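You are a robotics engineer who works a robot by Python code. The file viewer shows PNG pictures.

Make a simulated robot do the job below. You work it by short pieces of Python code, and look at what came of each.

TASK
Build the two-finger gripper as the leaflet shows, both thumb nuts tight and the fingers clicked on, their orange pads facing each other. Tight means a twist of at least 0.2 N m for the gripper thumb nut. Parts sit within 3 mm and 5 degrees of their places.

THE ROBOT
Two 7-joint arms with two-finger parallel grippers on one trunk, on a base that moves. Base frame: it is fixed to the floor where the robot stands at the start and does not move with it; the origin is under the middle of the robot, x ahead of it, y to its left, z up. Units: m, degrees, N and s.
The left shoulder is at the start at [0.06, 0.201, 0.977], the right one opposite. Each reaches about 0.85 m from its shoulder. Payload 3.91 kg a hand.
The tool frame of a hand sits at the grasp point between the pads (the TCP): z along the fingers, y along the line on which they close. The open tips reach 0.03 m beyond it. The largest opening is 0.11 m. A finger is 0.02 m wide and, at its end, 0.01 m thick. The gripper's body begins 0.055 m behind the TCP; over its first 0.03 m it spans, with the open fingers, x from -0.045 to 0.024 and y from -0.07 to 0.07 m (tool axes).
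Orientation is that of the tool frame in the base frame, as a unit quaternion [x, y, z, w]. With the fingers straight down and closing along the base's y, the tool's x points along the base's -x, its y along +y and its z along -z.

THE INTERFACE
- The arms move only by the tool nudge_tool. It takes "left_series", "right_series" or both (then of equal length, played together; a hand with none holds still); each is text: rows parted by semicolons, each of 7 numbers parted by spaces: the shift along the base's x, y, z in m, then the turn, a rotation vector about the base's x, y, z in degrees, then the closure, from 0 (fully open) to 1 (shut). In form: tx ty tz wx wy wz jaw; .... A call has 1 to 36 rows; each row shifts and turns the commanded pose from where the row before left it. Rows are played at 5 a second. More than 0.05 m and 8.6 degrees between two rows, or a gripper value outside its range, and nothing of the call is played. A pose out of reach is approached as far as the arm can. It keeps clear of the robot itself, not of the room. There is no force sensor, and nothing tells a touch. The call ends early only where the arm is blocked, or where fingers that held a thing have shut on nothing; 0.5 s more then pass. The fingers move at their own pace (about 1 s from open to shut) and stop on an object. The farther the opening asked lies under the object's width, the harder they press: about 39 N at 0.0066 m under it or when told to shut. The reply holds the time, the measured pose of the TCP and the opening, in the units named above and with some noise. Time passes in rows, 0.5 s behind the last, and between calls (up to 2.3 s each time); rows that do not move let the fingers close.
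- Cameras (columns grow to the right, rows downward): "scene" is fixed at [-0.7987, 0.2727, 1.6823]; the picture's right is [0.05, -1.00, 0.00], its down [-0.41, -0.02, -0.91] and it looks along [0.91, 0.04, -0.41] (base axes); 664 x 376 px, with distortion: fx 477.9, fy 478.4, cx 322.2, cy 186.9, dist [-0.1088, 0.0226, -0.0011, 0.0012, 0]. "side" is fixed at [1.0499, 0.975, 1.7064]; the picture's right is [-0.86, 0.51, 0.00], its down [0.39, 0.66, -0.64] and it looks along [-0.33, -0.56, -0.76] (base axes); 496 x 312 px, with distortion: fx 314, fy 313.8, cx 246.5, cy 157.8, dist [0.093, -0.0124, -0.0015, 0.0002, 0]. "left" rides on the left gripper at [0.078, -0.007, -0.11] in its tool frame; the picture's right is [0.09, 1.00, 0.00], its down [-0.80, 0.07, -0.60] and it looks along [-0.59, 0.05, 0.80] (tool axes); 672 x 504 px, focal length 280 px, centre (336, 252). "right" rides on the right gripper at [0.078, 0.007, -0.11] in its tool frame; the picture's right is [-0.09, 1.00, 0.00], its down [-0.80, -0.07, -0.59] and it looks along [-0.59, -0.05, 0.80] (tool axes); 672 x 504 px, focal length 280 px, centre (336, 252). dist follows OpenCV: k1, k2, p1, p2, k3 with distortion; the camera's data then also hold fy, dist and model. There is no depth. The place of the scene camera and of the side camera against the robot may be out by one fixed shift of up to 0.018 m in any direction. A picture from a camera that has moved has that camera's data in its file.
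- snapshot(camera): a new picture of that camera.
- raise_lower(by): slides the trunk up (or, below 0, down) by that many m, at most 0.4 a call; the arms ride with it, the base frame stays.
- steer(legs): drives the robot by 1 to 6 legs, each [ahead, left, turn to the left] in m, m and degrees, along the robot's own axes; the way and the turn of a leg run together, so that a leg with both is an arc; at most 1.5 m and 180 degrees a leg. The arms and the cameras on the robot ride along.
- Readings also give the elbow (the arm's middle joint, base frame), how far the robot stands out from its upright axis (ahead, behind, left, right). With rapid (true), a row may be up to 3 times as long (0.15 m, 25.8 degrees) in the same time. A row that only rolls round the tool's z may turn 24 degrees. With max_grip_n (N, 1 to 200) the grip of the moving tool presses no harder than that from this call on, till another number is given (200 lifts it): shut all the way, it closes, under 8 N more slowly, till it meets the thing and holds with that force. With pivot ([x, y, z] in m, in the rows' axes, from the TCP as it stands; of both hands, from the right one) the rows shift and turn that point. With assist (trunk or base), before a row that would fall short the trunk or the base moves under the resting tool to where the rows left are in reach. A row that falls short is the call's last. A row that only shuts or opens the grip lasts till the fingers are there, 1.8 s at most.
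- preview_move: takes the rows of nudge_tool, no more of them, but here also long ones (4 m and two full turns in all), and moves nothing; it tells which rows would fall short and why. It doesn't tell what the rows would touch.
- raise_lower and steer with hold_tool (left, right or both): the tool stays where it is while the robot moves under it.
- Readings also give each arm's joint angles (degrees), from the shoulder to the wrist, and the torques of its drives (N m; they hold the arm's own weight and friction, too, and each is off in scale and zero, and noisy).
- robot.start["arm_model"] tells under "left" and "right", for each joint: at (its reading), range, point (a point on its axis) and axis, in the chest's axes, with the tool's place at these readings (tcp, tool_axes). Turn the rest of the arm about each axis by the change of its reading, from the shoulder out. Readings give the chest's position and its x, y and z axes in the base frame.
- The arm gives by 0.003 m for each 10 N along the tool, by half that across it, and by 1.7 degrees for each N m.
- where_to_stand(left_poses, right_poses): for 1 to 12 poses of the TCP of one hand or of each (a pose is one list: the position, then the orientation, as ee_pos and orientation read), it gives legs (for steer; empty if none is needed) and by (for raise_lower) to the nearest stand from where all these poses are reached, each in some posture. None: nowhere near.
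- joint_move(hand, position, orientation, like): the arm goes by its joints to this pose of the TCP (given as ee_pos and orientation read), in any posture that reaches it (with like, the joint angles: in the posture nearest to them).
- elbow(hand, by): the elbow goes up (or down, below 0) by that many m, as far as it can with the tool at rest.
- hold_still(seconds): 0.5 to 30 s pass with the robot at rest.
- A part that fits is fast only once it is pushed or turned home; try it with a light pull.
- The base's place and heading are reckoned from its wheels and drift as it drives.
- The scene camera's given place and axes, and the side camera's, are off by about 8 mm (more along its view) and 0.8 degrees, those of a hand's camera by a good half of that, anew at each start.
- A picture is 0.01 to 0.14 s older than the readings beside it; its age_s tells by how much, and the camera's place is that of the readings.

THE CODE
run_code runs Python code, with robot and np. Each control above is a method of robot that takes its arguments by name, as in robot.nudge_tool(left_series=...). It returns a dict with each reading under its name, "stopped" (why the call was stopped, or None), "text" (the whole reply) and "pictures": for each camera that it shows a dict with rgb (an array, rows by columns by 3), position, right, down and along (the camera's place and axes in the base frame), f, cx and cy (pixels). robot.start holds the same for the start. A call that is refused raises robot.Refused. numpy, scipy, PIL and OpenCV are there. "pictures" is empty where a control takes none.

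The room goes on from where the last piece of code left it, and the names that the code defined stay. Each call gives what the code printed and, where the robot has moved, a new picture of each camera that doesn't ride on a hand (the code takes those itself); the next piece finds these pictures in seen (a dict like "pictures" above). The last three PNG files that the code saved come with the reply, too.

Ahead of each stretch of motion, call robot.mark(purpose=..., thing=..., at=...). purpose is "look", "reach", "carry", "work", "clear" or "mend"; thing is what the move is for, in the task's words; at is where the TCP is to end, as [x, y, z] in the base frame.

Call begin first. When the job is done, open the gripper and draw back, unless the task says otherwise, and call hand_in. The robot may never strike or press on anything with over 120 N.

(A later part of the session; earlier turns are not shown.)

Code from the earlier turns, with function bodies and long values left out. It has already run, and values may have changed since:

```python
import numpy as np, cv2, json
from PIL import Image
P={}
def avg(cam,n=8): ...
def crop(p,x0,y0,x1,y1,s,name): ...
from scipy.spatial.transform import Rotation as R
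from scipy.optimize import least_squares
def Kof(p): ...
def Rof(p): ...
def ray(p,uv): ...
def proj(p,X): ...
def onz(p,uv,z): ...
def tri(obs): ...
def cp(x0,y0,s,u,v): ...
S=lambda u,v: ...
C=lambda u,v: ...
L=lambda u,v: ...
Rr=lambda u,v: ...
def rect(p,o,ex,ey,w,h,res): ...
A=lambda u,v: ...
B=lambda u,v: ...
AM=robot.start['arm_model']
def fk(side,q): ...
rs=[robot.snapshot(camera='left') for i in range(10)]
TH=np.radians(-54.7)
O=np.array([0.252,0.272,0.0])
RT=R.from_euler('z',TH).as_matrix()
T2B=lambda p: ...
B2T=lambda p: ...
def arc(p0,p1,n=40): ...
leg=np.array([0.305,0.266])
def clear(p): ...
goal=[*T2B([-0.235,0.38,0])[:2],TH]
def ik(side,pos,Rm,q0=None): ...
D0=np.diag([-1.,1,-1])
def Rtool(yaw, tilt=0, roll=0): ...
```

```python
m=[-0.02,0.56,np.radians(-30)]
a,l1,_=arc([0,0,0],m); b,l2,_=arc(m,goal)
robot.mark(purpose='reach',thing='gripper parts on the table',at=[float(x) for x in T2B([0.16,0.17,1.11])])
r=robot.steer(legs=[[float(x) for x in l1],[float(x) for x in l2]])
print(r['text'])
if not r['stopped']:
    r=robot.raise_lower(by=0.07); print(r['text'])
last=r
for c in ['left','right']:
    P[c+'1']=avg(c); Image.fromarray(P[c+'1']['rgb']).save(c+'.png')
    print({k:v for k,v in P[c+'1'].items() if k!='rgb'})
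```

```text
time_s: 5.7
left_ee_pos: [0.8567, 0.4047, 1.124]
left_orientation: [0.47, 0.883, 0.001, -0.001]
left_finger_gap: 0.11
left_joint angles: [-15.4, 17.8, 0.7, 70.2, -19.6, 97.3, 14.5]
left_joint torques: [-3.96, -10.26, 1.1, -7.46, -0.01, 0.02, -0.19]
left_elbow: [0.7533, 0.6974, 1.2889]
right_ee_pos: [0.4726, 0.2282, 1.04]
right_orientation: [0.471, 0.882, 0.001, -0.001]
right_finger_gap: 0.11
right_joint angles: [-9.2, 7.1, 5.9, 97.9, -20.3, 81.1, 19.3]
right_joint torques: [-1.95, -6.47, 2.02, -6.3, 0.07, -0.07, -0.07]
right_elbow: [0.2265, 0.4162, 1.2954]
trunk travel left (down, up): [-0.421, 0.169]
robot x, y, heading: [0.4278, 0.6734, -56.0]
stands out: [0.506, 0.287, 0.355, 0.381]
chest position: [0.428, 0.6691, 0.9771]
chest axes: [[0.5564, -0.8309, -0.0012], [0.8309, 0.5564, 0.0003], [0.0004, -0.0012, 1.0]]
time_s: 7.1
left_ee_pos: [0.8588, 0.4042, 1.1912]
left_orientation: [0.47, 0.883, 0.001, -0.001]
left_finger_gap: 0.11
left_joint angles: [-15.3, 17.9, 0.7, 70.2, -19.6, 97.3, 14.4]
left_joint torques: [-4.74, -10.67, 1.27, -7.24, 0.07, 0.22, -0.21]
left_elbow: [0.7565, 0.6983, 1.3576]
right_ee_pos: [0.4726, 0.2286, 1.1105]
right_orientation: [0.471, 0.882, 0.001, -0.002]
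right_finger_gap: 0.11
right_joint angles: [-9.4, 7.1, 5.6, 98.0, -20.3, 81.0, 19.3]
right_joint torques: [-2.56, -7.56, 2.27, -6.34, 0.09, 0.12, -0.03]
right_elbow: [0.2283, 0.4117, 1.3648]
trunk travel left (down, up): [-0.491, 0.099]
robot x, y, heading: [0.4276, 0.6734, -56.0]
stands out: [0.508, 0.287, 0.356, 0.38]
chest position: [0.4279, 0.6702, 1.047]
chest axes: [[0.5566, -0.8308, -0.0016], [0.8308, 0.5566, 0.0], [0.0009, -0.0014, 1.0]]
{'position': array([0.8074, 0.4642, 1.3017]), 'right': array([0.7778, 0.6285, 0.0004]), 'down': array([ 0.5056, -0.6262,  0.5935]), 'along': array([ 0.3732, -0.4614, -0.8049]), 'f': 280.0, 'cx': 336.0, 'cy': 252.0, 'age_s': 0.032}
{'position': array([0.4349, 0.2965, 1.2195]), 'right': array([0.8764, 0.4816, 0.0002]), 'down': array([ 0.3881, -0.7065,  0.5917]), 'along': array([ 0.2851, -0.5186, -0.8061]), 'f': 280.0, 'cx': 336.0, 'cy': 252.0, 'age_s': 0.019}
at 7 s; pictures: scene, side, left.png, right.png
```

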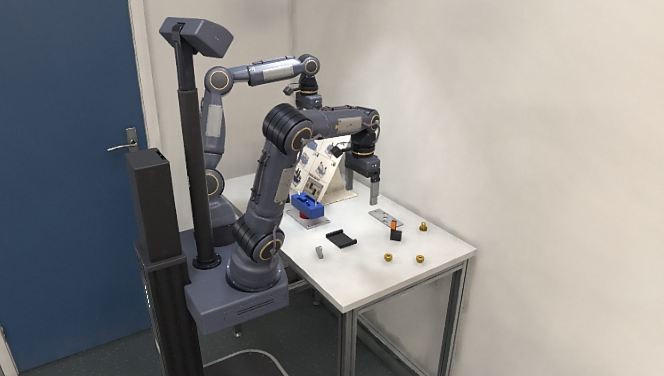

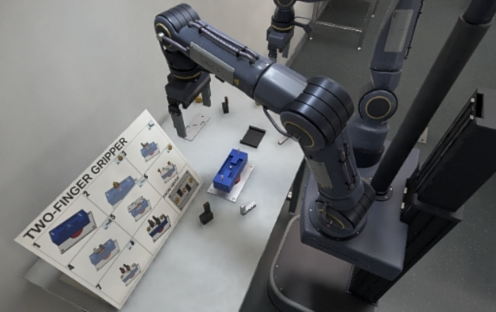

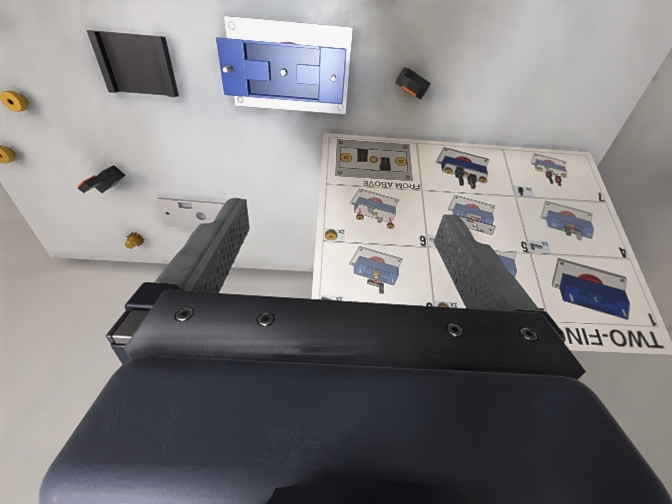

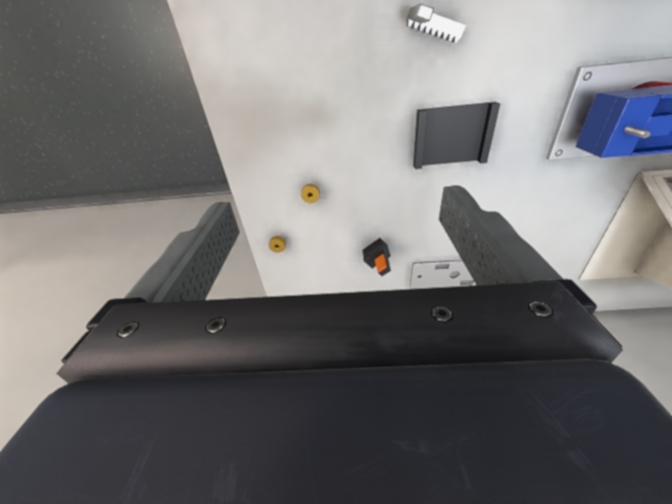

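```python
P['left1']=avg('left',16)
im=P['left1']['rgb']
src=np.array([(672,352),(305,340),(324,133),(591,151)],np.float32)
H=cv2.getPerspectiveTransform(src,np.array([[0,0],[1400,0],[1400,990],[0,990]],np.float32))
Image.fromarray(cv2.warpPerspective(im,H,(1400,990),flags=cv2.INTER_CUBIC)).save('a.png')
Image.fromarray(cv2.resize(im[130:235,320:520][::-1,::-1],None,fx=7,fy=7,interpolation=cv2.INTER_CUBIC)).save('b.png')
crop(im,205,5,445,125,6,'c.png')
```

```text
at 7 s; pictures: a.png, b.png, c.png
```

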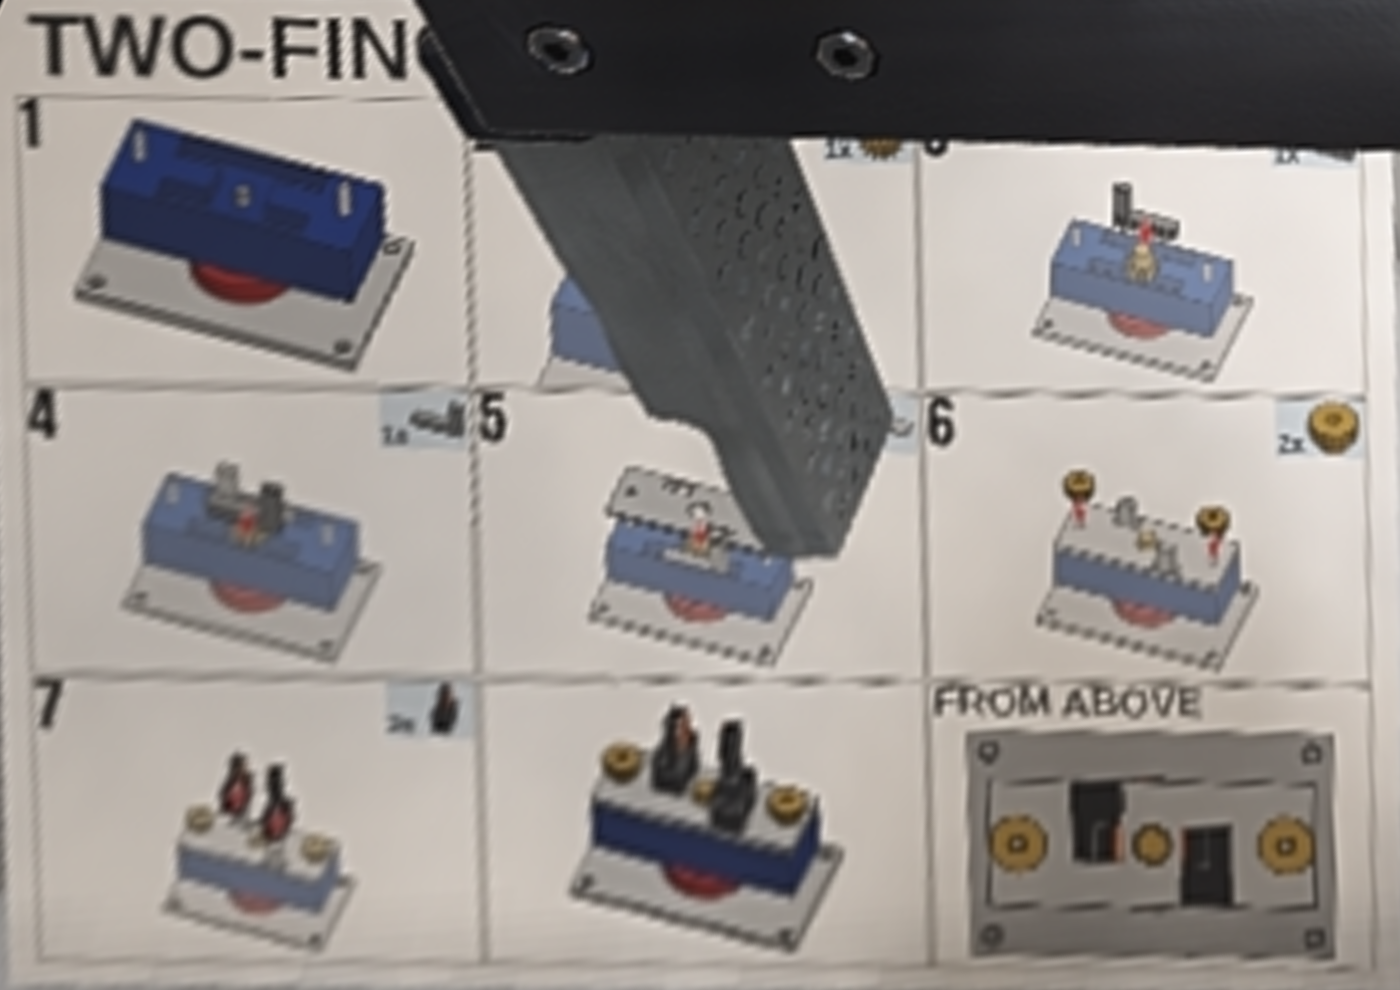

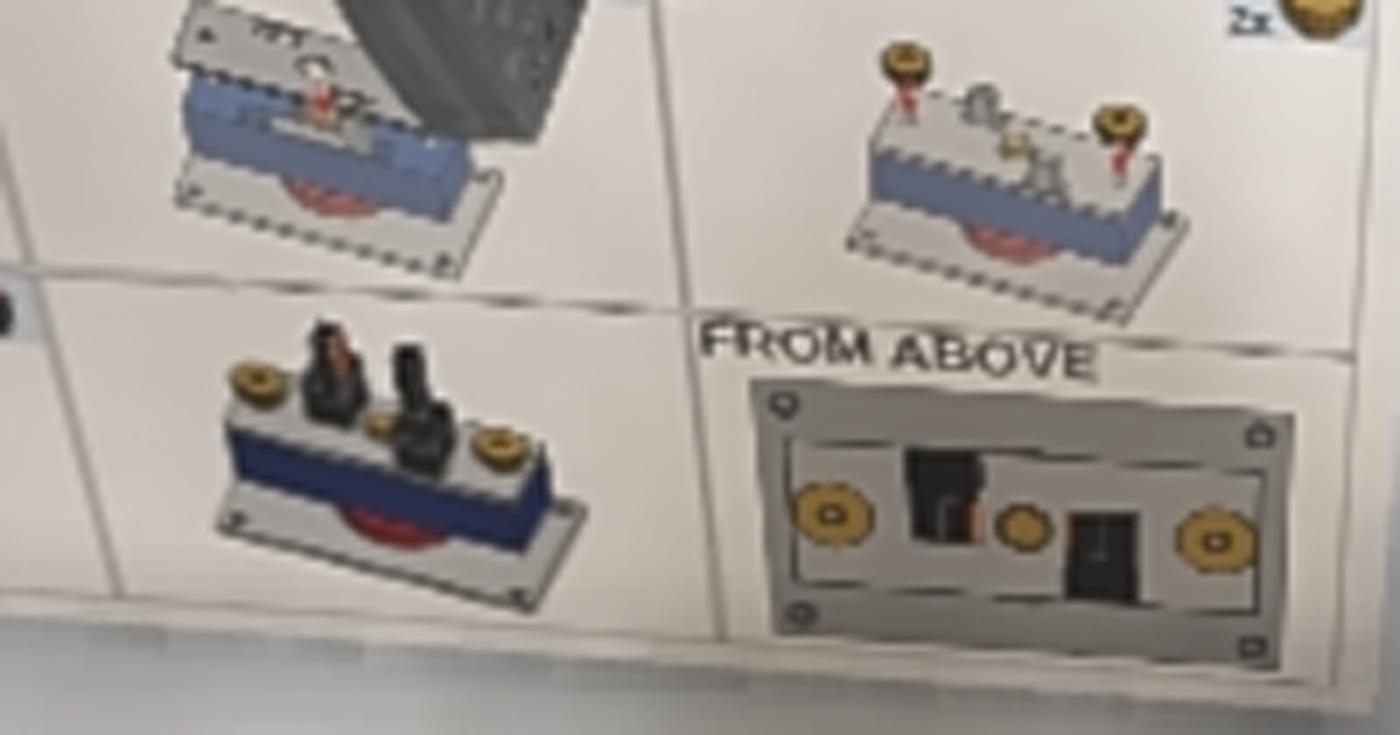

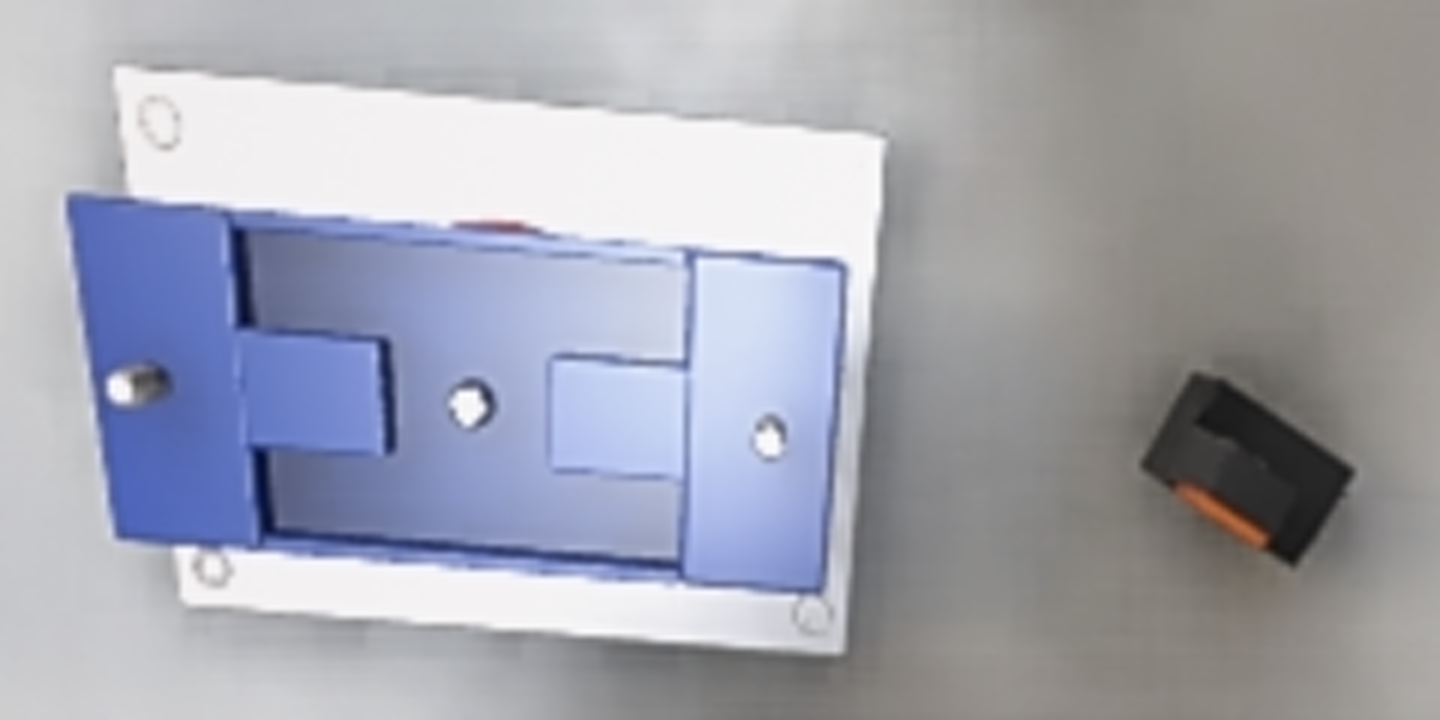

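```python
def gcrop(p,x0,y0,x1,y1,s,name=None,step=10,pts=None,lines=None,gam=1.0):
    im=p['rgb'] if isinstance(p,dict) else p
    x0,y0,x1,y1=[int(round(t)) for t in (x0,y0,x1,y1)]
    M=np.array([[s,0,-x0*s],[0,s,-y0*s]],float)   # crop pixel = (pixel - x0)*s exactly
    c=cv2.warpAffine(im,M,(int((x1-x0)*s),int((y1-y0)*s)),flags=cv2.INTER_CUBIC)
    if gam!=1: c=(255*(c/255.)**gam).astype(np.uint8)
    c=np.ascontiguousarray(c)
    for x in range((x0//step+1)*step,x1,step):
        u=int((x-x0)*s); cv2.line(c,(u,0),(u,8),(255,0,0),1); cv2.putText(c,str(x),(u-12,20),0,0.4,(255,0,0),1)
    for y in range((y0//step+1)*step,y1,step):
        v=int((y-y0)*s); cv2.line(c,(0,v),(8,v),(255,0,0),1); cv2.putText(c,str(y),(10,v+4),0,0.4,(255,0,0),1)
    f=lambda q:(int(round((q[0]-x0)*s*16)),int(round((q[1]-y0)*s*16)))
    if lines is not None:
        for l in lines:
            for a,b in zip(l[:-1],l[1:]): cv2.line(c,f(a),f(b),(0,255,0),1,cv2.LINE_AA,4)
    if pts is not None:
        for q in pts: cv2.circle(c,f(q),32,(255,0,255),-1,cv2.LINE_AA,4)
    if name: Image.fromarray(c).save(name)
    return c
gcrop(P['left1'],140,185,550,345,3.6,'a.png',20,gam=0.7)
gcrop(P['right1'],110,170,580,345,3.2,'b.png',20,gam=0.7)
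gcrop(P['right1'],400,0,672,180,5,'c.png',20,gam=0.8)
L=lambda u,v:(P['left1'],(u,v)); Rr=lambda u,v:(P['right1'],(u,v))
for n,o in dict(bp1=[L(223.7,15.7),Rr(580,67)],bp2=[L(235,105.3),Rr(548,159)],nutB=[L(10,101.5),Rr(310,195)],stud=[L(225,69),Rr(647,134)],cov=[L(158,198),Rr(412.5,262.5)],fin=[L(82,188),Rr(384,271)]).items():
    X,e=tri(o); print(n,B2T(X),e)
print('pinion',B2T(onz(*L(135,240),0.86)))
print('pin',B2T(onz(*L(283,72),0.92)),'studL',B2T(onz(*L(333,78),0.94)),'studR',B2T(onz(*L(225,69),0.94)))
print('fin2',B2T(onz(*L(412,83),0.88)))
```

```text
bp1 [0.1387 0.4259 0.8528] [array([ 0., -5.]), array([-2.5,  5.2])]
bp2 [0.2387 0.4251 0.8527] [array([ 0.4, -2.7]), array([-1.1,  2.9])]
nutB [0.2541 0.1065 0.852 ] [array([ 0.3, -2.8]), array([-0.3,  2.7])]
stud [0.1886 0.447  0.941 ] [array([ 0.3, -3.7]), array([-2.2,  4. ])]
cov [0.4024 0.2607 0.8395] [array([ 0.3, -0.9]), array([-0.2,  0.9])]
fin [0.3548 0.202  0.9117] [array([ 0.6, -1.6]), array([-0.3,  1.7])]
pinion [0.4849 0.2024 0.86  ]
pin [0.1924 0.5053 0.92  ] studL [0.193 0.563 0.94 ] studR [0.1921 0.4458 0.94  ]
fin2 [0.1968 0.6652 0.88  ]
at 7 s; pictures: a.png, b.png, c.png
```

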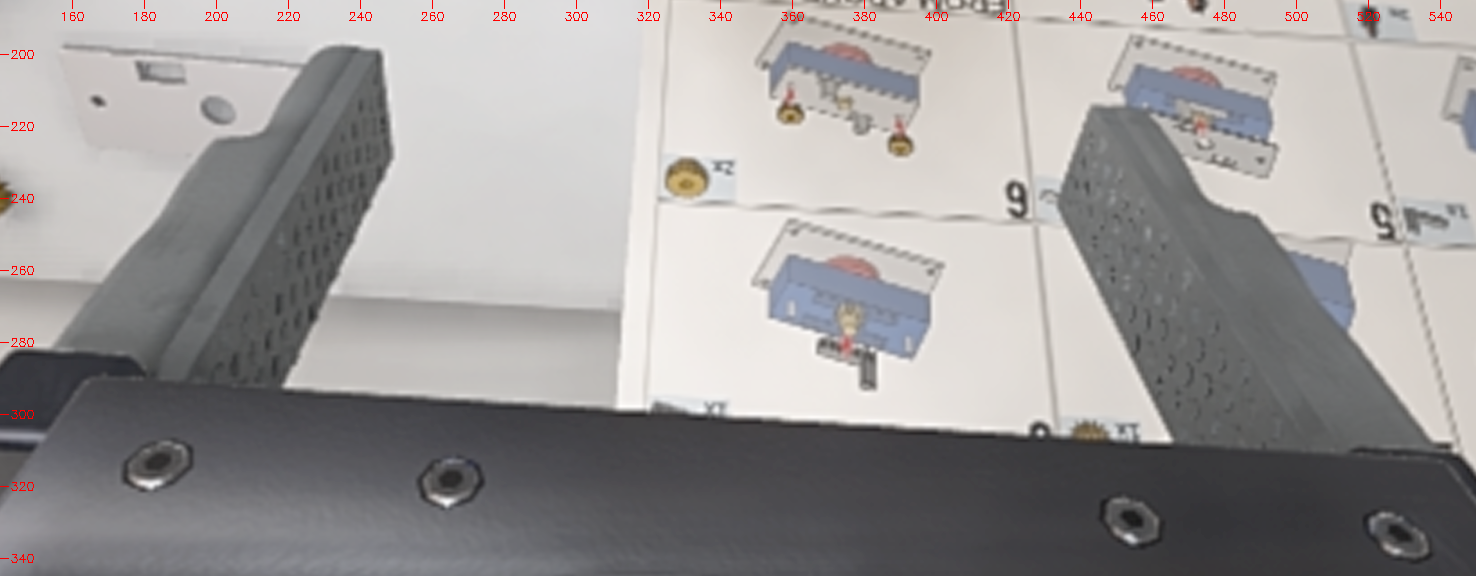

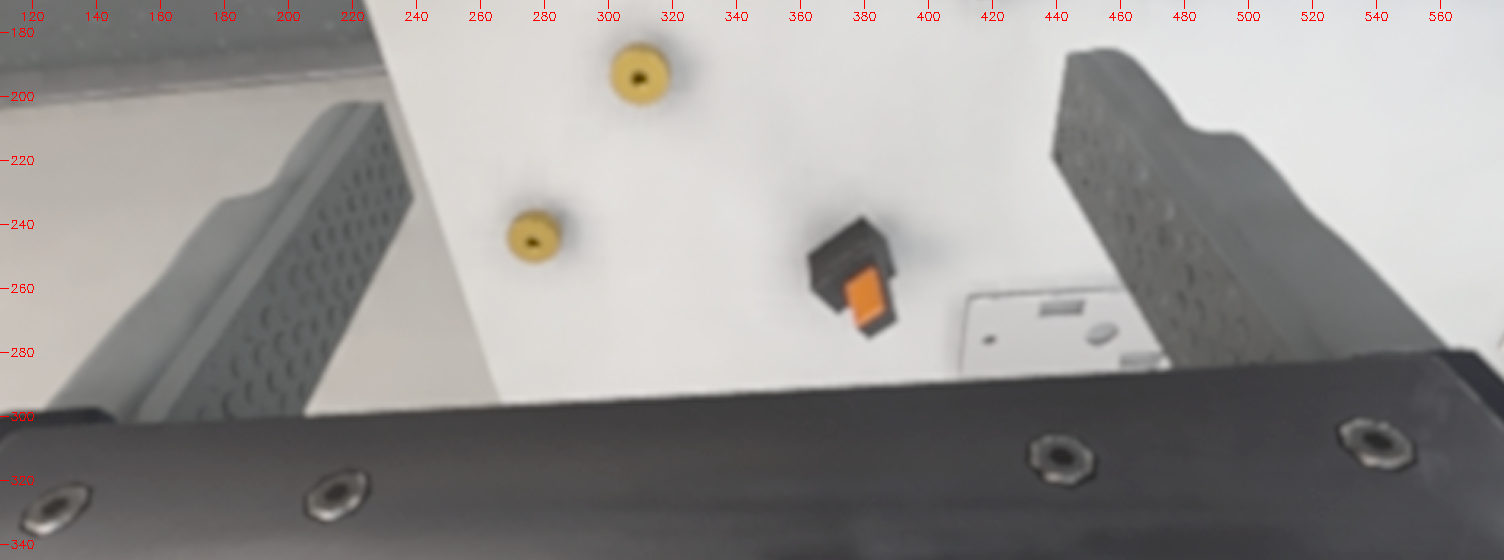

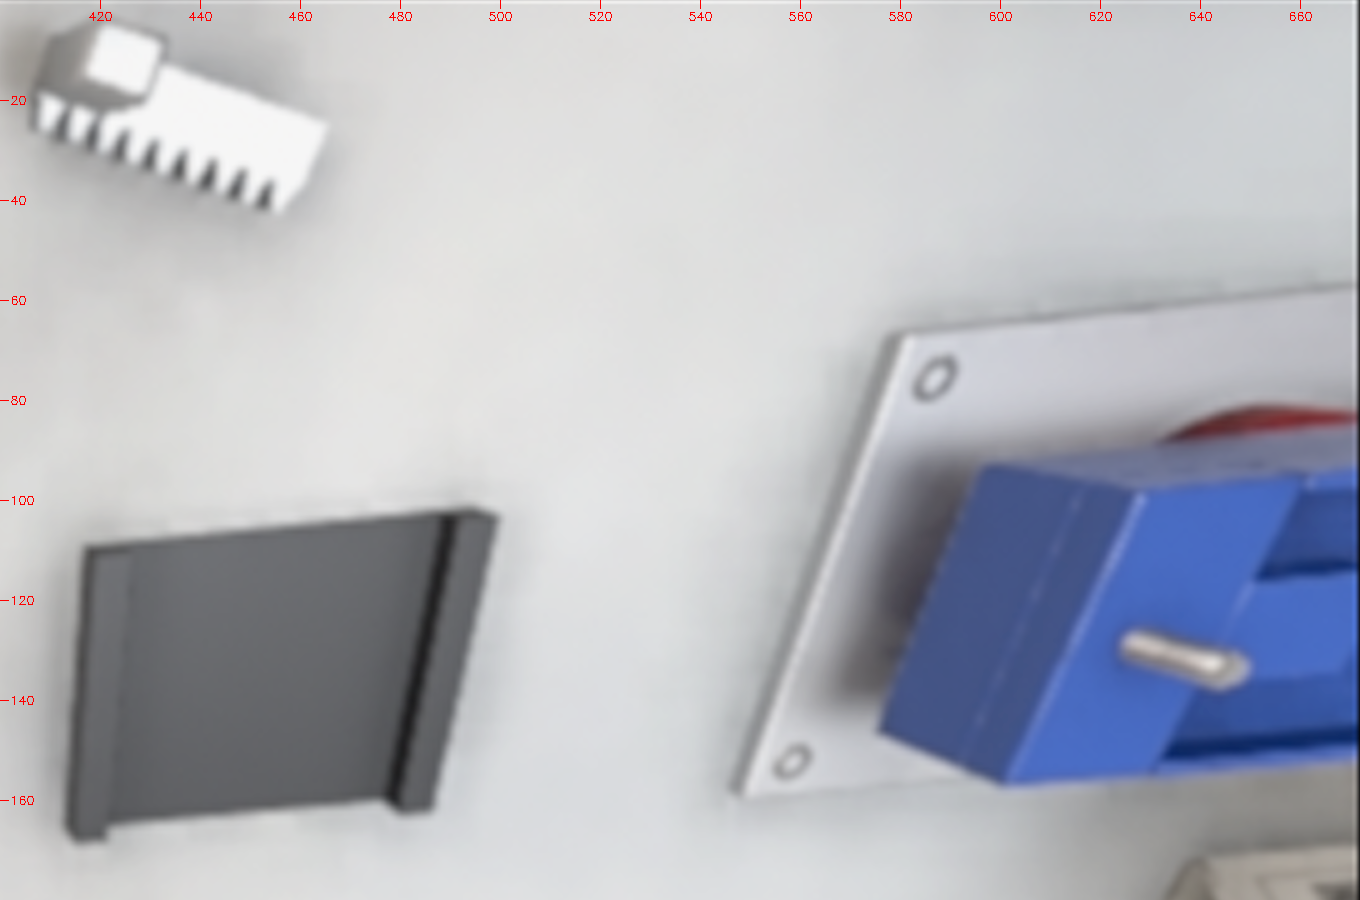

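```python
ch=np.array(robot.start['chest axes']).T
NOM={}
for sd in ['left','right']:
    Rt=R.from_matrix(ch@np.array(AM[sd]['tool_axes']).T).as_matrix()
    Rn=Rt.T@Rof(P[sd]).T
    tn=Rt.T@(P[sd]['position']-(np.array(robot.start['chest position'])+ch@np.array(AM[sd]['tcp'])))
    print(sd,Rn.T,tn)
    Rt1=Rof(P[sd+'1']).T@Rn.T
    print(R.from_matrix(Rt1).as_quat(), Rt1.T@(P[sd+'1']['position']-last[sd+'_ee_pos']), Rt.T@(P[sd]['position']-robot.start[sd+'_ee_pos']))
    NOM[sd]=(Rn,np.array([0.078,-0.0069 if sd=='left' else 0.0069,-0.11]))
def tool_from_pic(sd,p):
    Rn,tn=NOM[sd]; Rt=Rof(p).T@Rn.T
    return B2T(np.array(p['position'])-Rt@tn), RT.T@Rt
def here(sd):
    return tool_from_pic(sd,robot.snapshot(camera=sd)['pictures'][sd])
def ang(Rm):
    y,t,r=R.from_matrix(Rm@D0).as_euler('ZYX',degrees=True); return np.array([y,-t,r])
CMD={sd:list(here(sd)) for sd in ['left','right']}; JAW={'left':0.,'right':0.}
jaw=lambda gap:1-gap/0.11
from scipy.ndimage import gaussian_filter1d
def plan(sd,wps,v=0.04,w=7.0,n=None,blend=0.08):
    # wps: list of (pos,Rm,jaw) in the table frame; None keeps the former value
    ps=[np.array(CMD[sd][0])];Rs=[CMD[sd][1]];js=[JAW[sd]]
    for p,Rm,j in wps:
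        ps.append(ps[-1] if p is None else np.array(p,float));Rs.append(Rs[-1] if Rm is None else Rm);js.append(js[-1] if j is None else j)
    E=np.array([ang(x) for x in Rs]); E[:,0]=np.degrees(np.unwrap(np.radians(E[:,0])))
    Q=np.c_[np.array(ps),E,js]
    cost=[max(np.linalg.norm(ps[i+1]-ps[i])/v,np.degrees(R.from_matrix(Rs[i+1]@Rs[i].T).magnitude())/w,abs(js[i+1]-js[i])*4,1e-3) for i in range(len(wps))]
    s=np.r_[0,np.cumsum(cost)]; N=400; ss=np.linspace(0,s[-1],N)
    D=np.array([np.interp(ss,s,Q[:,k]) for k in range(7)]).T
    if len(wps)>1 and blend>0:
        ext=np.r_[2*D[0]-D[:0:-1],D,2*D[-1]-D[-2::-1]]
        D=gaussian_filter1d(ext,N*min(blend,0.35*min(cost)/s[-1]),axis=0)[N-1:2*N-1]
    if n is None: n=max(1,int(np.ceil(s[-1]+ (1.5 if s[-1]>1 else 0))))
    sp=np.minimum(1,np.minimum(np.arange(n)+0.8,n-np.arange(n)-0.4)/2.0); t=np.r_[0,np.cumsum(sp)]/sp.sum()
    D=np.array([np.interp(t*s[-1],ss,D[:,k]) for k in range(7)]).T; D[0]=Q[0];D[-1]=Q[-1]
    rows=[]
    for a,b in zip(D[:-1],D[1:]):
        dp=RT@(b[:3]-a[:3]); dr=RT@R.from_matrix(Rtool(*b[3:6])@Rtool(*a[3:6]).T).as_rotvec(degrees=True)
        rows.append([*dp,*dr,float(np.clip(b[6],0,1))])
    return rows,(ps[-1],Rs[-1],js[-1])
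txt=lambda rows:'; '.join(' '.join(f'{x:.5f}' for x in r) for r in rows)
LOG=[]
def report(r,sides):
    for sd in sides:
        p,Rm=here(sd); LOG.append((sd,r,p,Rm,np.array(CMD[sd][0]),CMD[sd][1]))
        print(sd,'t',r['time_s'],'stop',r['stopped'],'\n  at',p,ang(Rm).round(2),'err mm',((p-CMD[sd][0])*1000).round(2),'read-at',((B2T(r[sd+'_ee_pos'])-p)*1000).round(1),'gap',r[sd+'_finger_gap'],'\n  q',r[sd+'_joint angles'],'tau',r[sd+'_joint torques'],'chest z',r['chest position'][2])
def mv(left=None,right=None,v=0.04,w=7.0,n=None,preview=False,blend=0.08,**kw):
    global last
    W={k:x for k,x in dict(left=left,right=right).items() if x}
    if n is None: n=max(len(plan(k,x,v,w)[0]) for k,x in W.items())
    pl={k:plan(k,x,v,w,n,blend) for k,x in W.items()}
    a={k+'_series':txt(x[0]) for k,x in pl.items()}
    if preview: print(n,robot.preview_move(**a)['text']); return
    r=robot.nudge_tool(**a,**kw); last=r
    for k,x in pl.items(): CMD[k]=[x[1][0],x[1][1]]; JAW[k]=x[1][2]
    report(r,W); return r
def mark(purpose,thing,p): robot.mark(purpose=purpose,thing=thing,at=[round(float(x),4) for x in T2B(p)])
V={}
def view(name,sd,n=10):
    p=avg(sd,n); p['sd']=sd; p['tp'],p['tR']=tool_from_pic(sd,p); V[name]=p; return p
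for sd,nm in [('left','L1'),('right','R1')]:
    p=P[sd+'1'];p['sd']=sd; p['tp'],p['tR']=tool_from_pic(sd,p);V[nm]=p; print(p['tp'],ang(p['tR']))
mv(right=[([0.468,0.2,0.975],Rtool(0,13),jaw(0.05))],preview=True)
```

```text
left [[ 0.0878  0.9961 -0.0017]
 [-0.8024  0.0697 -0.5927]
 [-0.5902  0.0534  0.8055]] [ 0.0769 -0.0062 -0.1099]
[ 0.4702  0.8825 -0.0008  0.0002] [ 0.0783 -0.0093 -0.1106] [ 0.0786 -0.0062 -0.1101]
right [[-0.088   0.9961  0.0006]
 [-0.8015 -0.0704 -0.5938]
 [-0.5914 -0.0527  0.8046]] [ 0.0775  0.0066 -0.1102]
[ 0.4707  0.8823  0.001  -0.0008] [ 0.0777  0.0066 -0.1088] [ 0.0788  0.0058 -0.1111]
[0.2423 0.5692 1.1918] [-1.3989  0.0641 -0.0688]
[0.1632 0.1547 1.1093] [-1.4652 -0.1384  0.0594]
10 every row is in reach
at 7 s; pictures: scene, side
```

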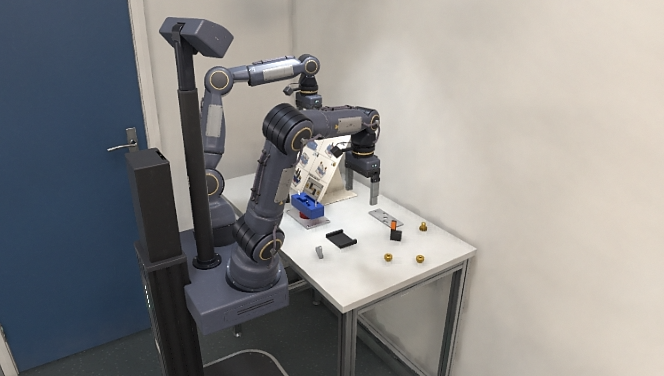

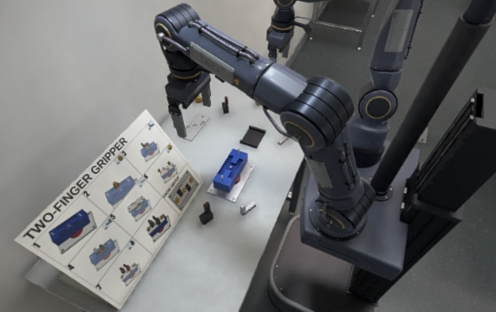

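```python
for sd,sg in [('left',1),('right',-1)]:
    a=np.radians(5.04)*sg; b=np.radians(36.39)
    rr=np.array([np.sin(a),np.cos(a),0]); h=np.array([-np.cos(a),np.sin(a),0])
    al=h*np.sin(b)+np.array([0,0,np.cos(b)]); NOM[sd]=(np.array([rr,np.cross(al,rr),al]).T,NOM[sd][1])
for nm in V: V[nm]['tp'],V[nm]['tR']=tool_from_pic(V[nm]['sd'],V[nm]); V[nm]['r']=last
CMD={sd:[(here(sd)[0]+B2T(last[sd+'_ee_pos']))/2,Rtool(-1.42,0,0)] for sd in ['left','right']}
def view(name,sd,n=10):
    p=avg(sd,n); p['sd']=sd; p['tp'],p['tR']=tool_from_pic(sd,p); p['r']=last; p['cmd']=(np.array(CMD[sd][0]),CMD[sd][1]); V[name]=p; return p
mark('reach','pinion',[0.468,0.2,0.96])
r=mv(right=[([0.33,0.18,1.05],Rtool(0,8),jaw(0.08)),([0.468,0.2,0.96],Rtool(0,13),jaw(0.05))],left=[([0.15,0.69,1.01],Rtool(0,0),jaw(0.05))],blend=0.15)
Image.fromarray(view('R2','right')['rgb']).save('a.png');Image.fromarray(view('L2','left')['rgb']).save('b.png')
```

```text
left t 10.9 stop None 
  at [0.149  0.6898 1.0114] [-0.05 -0.15  0.2 ] err mm [-1.02 -0.15  1.42] read-at [ 0.8 -0.4  0.3] gap 0.0516 
  q [1.3, 4.7, -9.9, 110.9, -21.7, 62.3, 0.1] tau [-2.78, -8.47, 1.27, -5.97, 0.04, 0.23, -0.22] chest z 1.0482
right t 10.9 stop None 
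  at [0.4672 0.2009 0.9616] [-0.15 12.8   0.05] err mm [-0.77  0.9   1.61] read-at [ 0.3 -0.9 -0.6] gap 0.0491 
  q [-6.7, 59.8, 3.0, 44.5, -25.5, 67.0, 12.7] tau [-6.1, -19.59, 1.59, -6.34, -0.02, -0.19, -0.02] chest z 1.0482
at 11 s; pictures: scene, side, a.png, b.png
```

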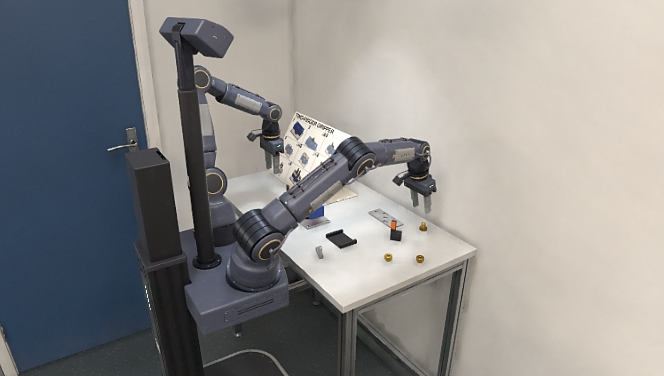

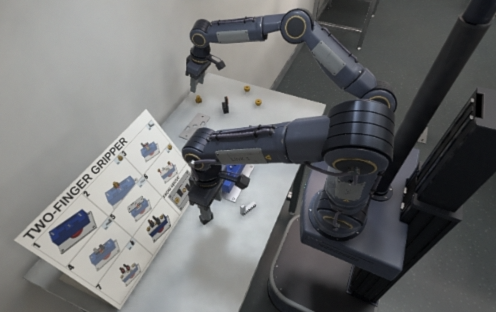

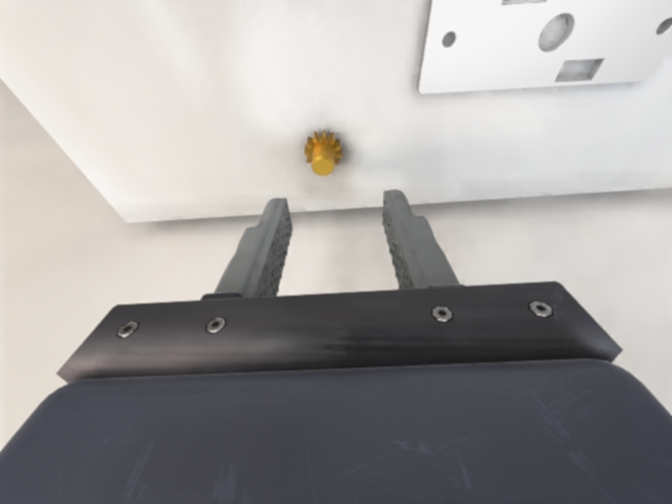

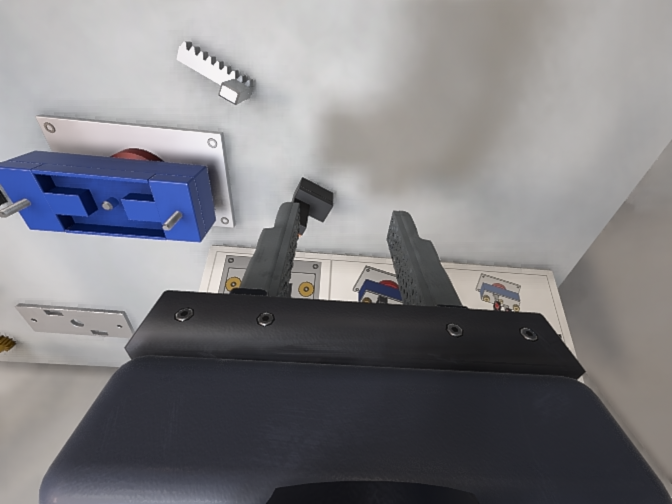

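```python
gcrop(V['L2'],0,100,240,260,6,'a.png',20,gam=0.7)
gcrop(V['R2'],250,120,430,260,7,'b.png',10,gam=0.8)
a=gcrop(V['R2'],400,0,680,110,5,None,20,gam=1.5); b=gcrop(V['L2'],0,290,140,360,10,None,10)
Image.fromarray(np.vstack([a,b])).save('c.png')
```

```text
at 11 s; pictures: a.png, b.png, c.png
```

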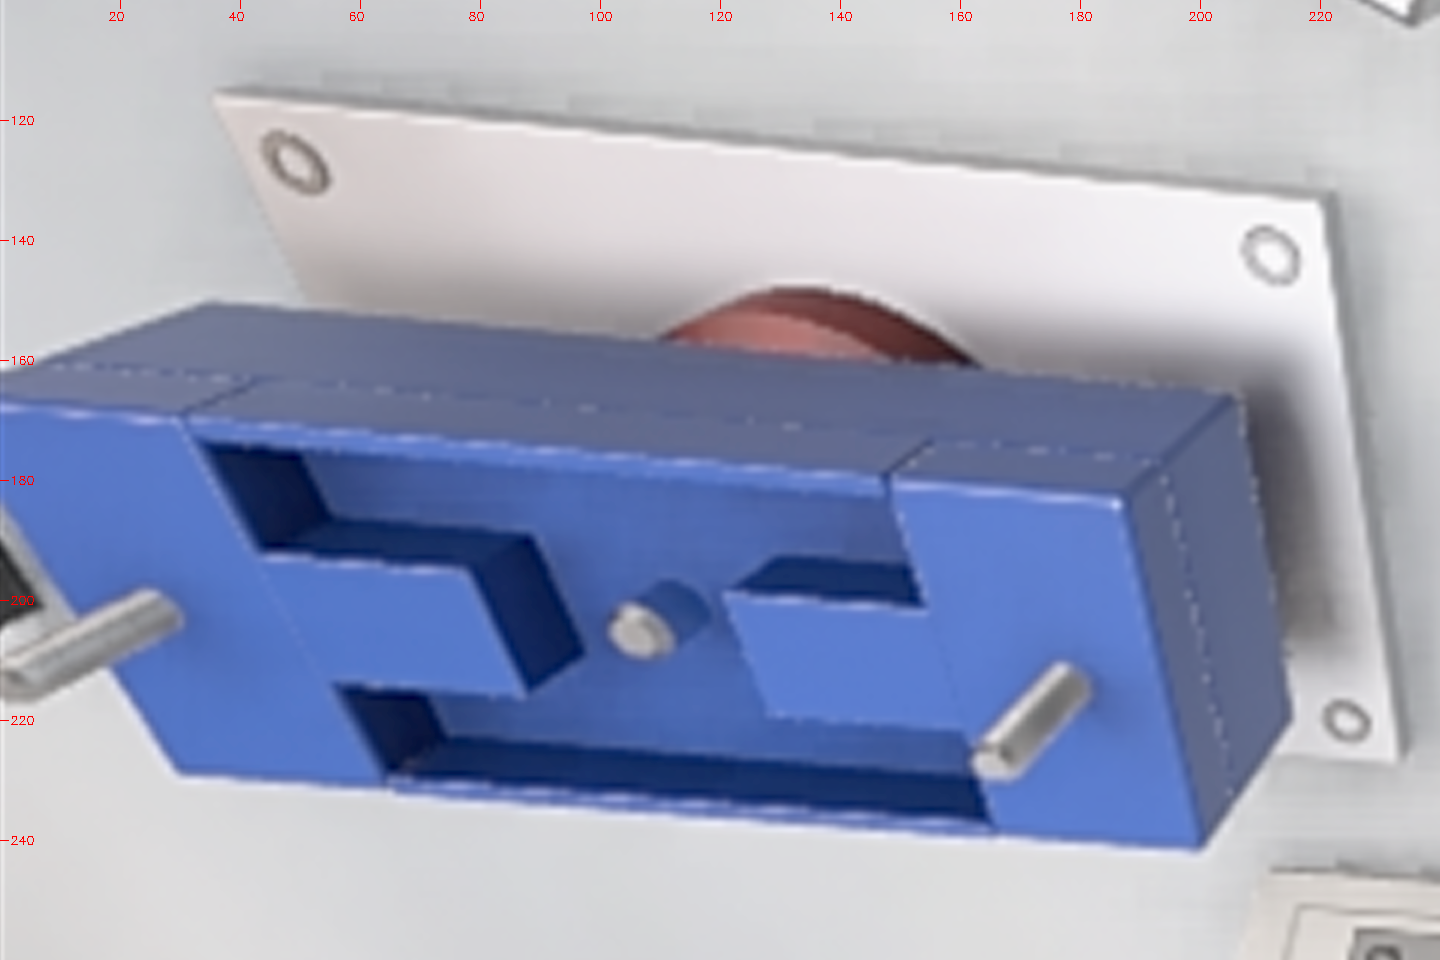

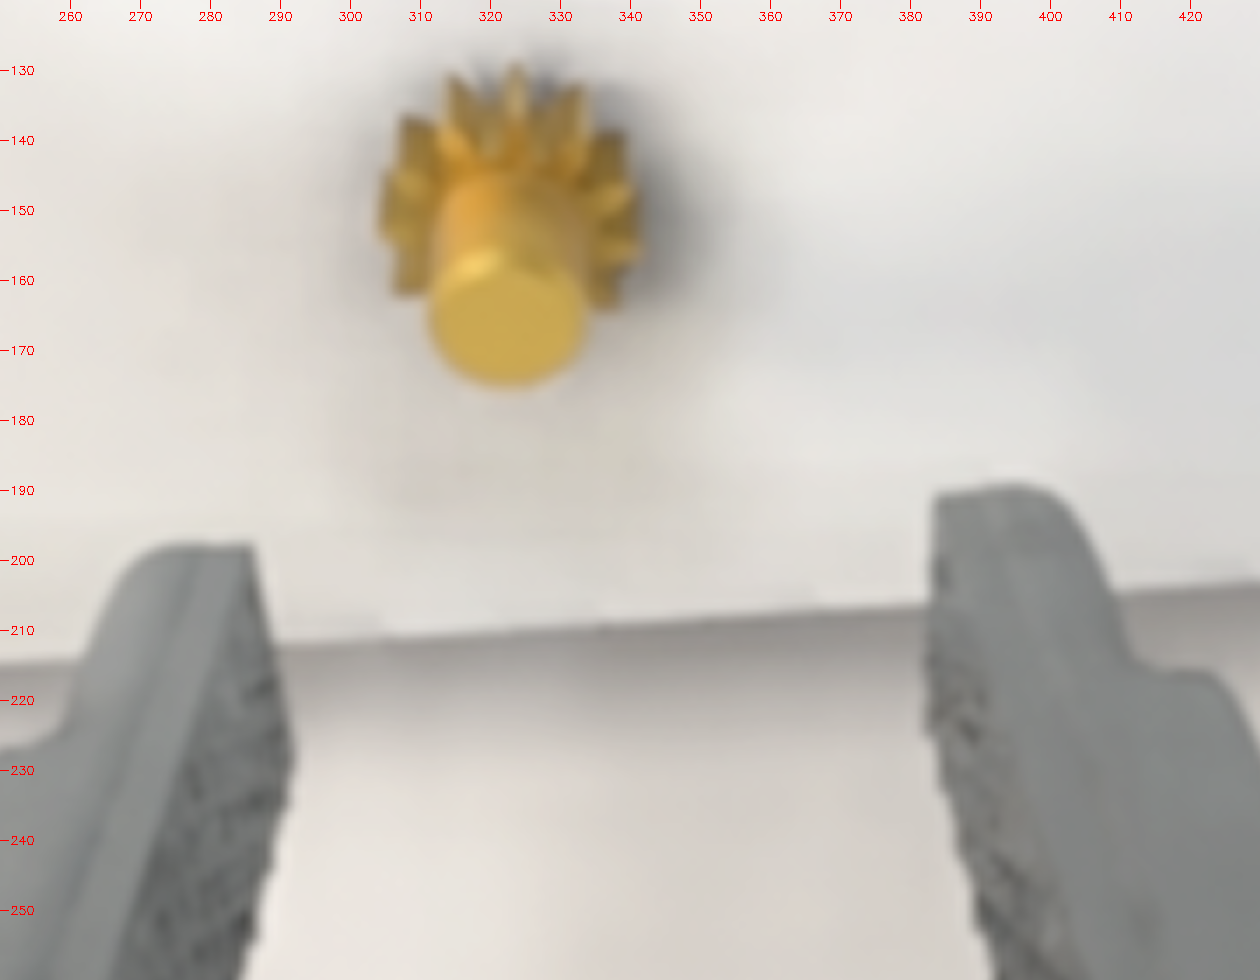

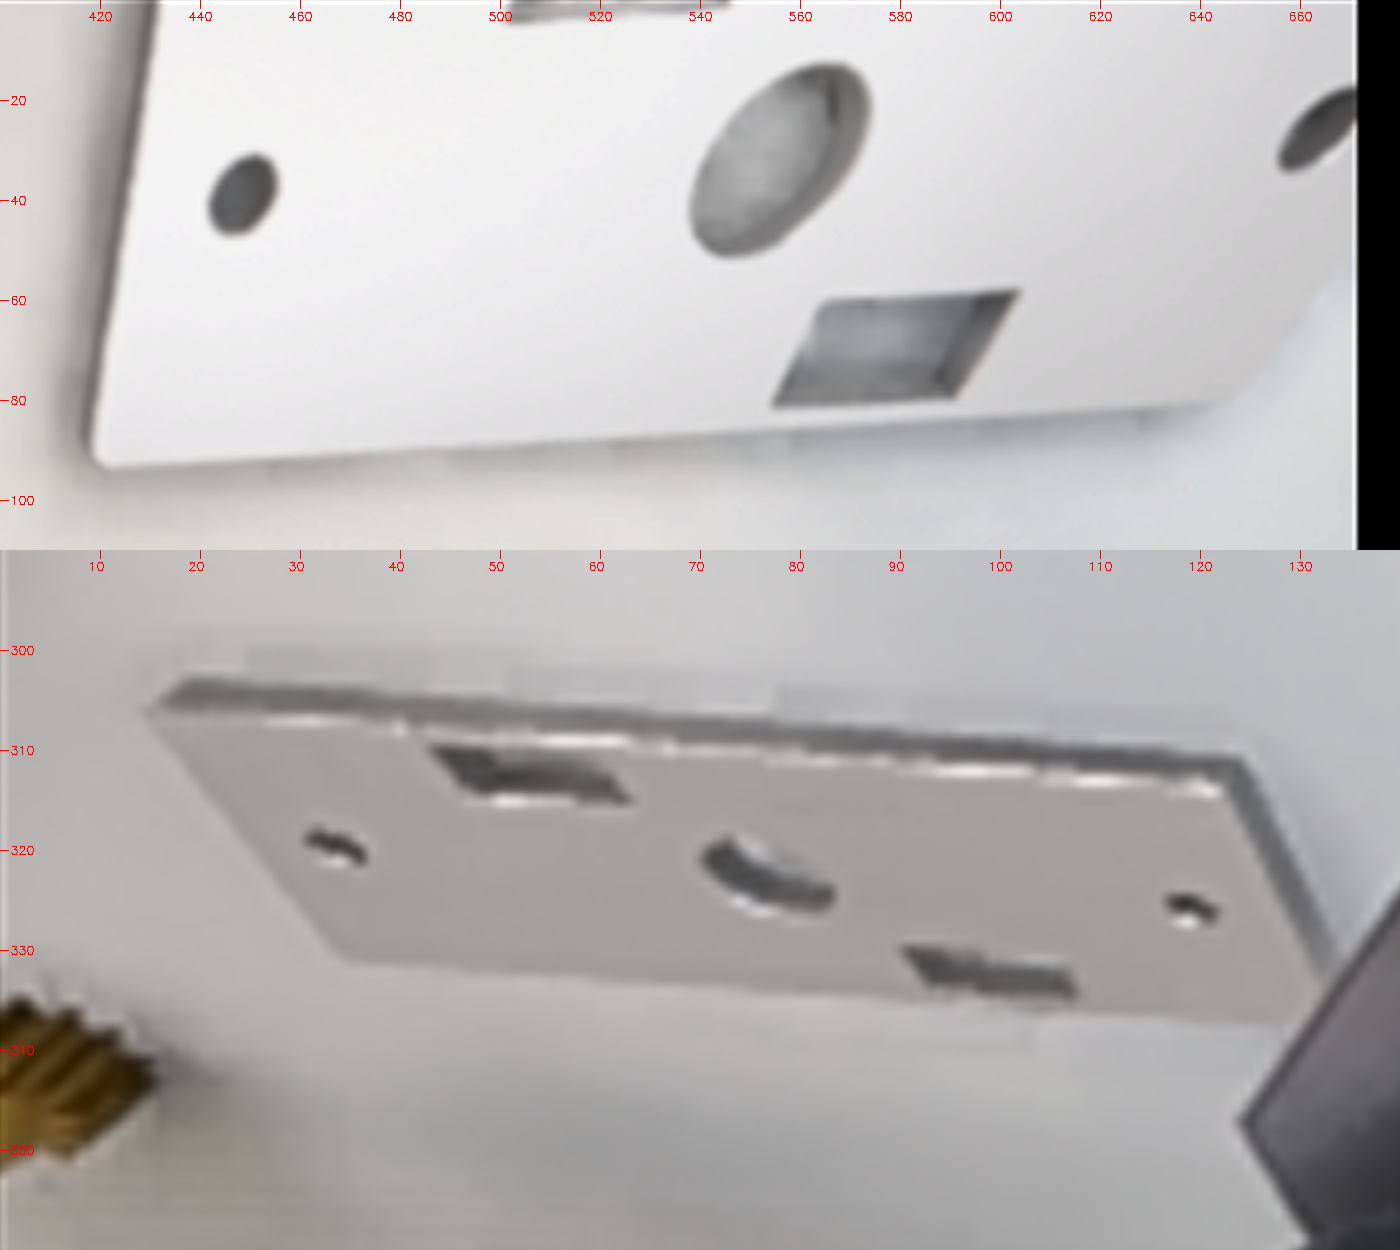

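```python
gcrop(V['L1'],210,10,360,120,9,'a.png',10,gam=1.2)
a=gcrop(V['L2'],250,170,440,270,7,None,10,gam=0.6); b=gcrop(V['L2'],160,30,350,110,7,None,10)
Image.fromarray(np.vstack([a,b])).save('b.png')
a=gcrop(V['L1'],115,190,235,255,10,None,10,gam=1.5); b=gcrop(V['R1'],360,250,480,295,10,None,10,gam=1.5)
Image.fromarray(np.vstack([a,b])).save('c.png')
```

```text
at 11 s; pictures: a.png, b.png, c.png
```

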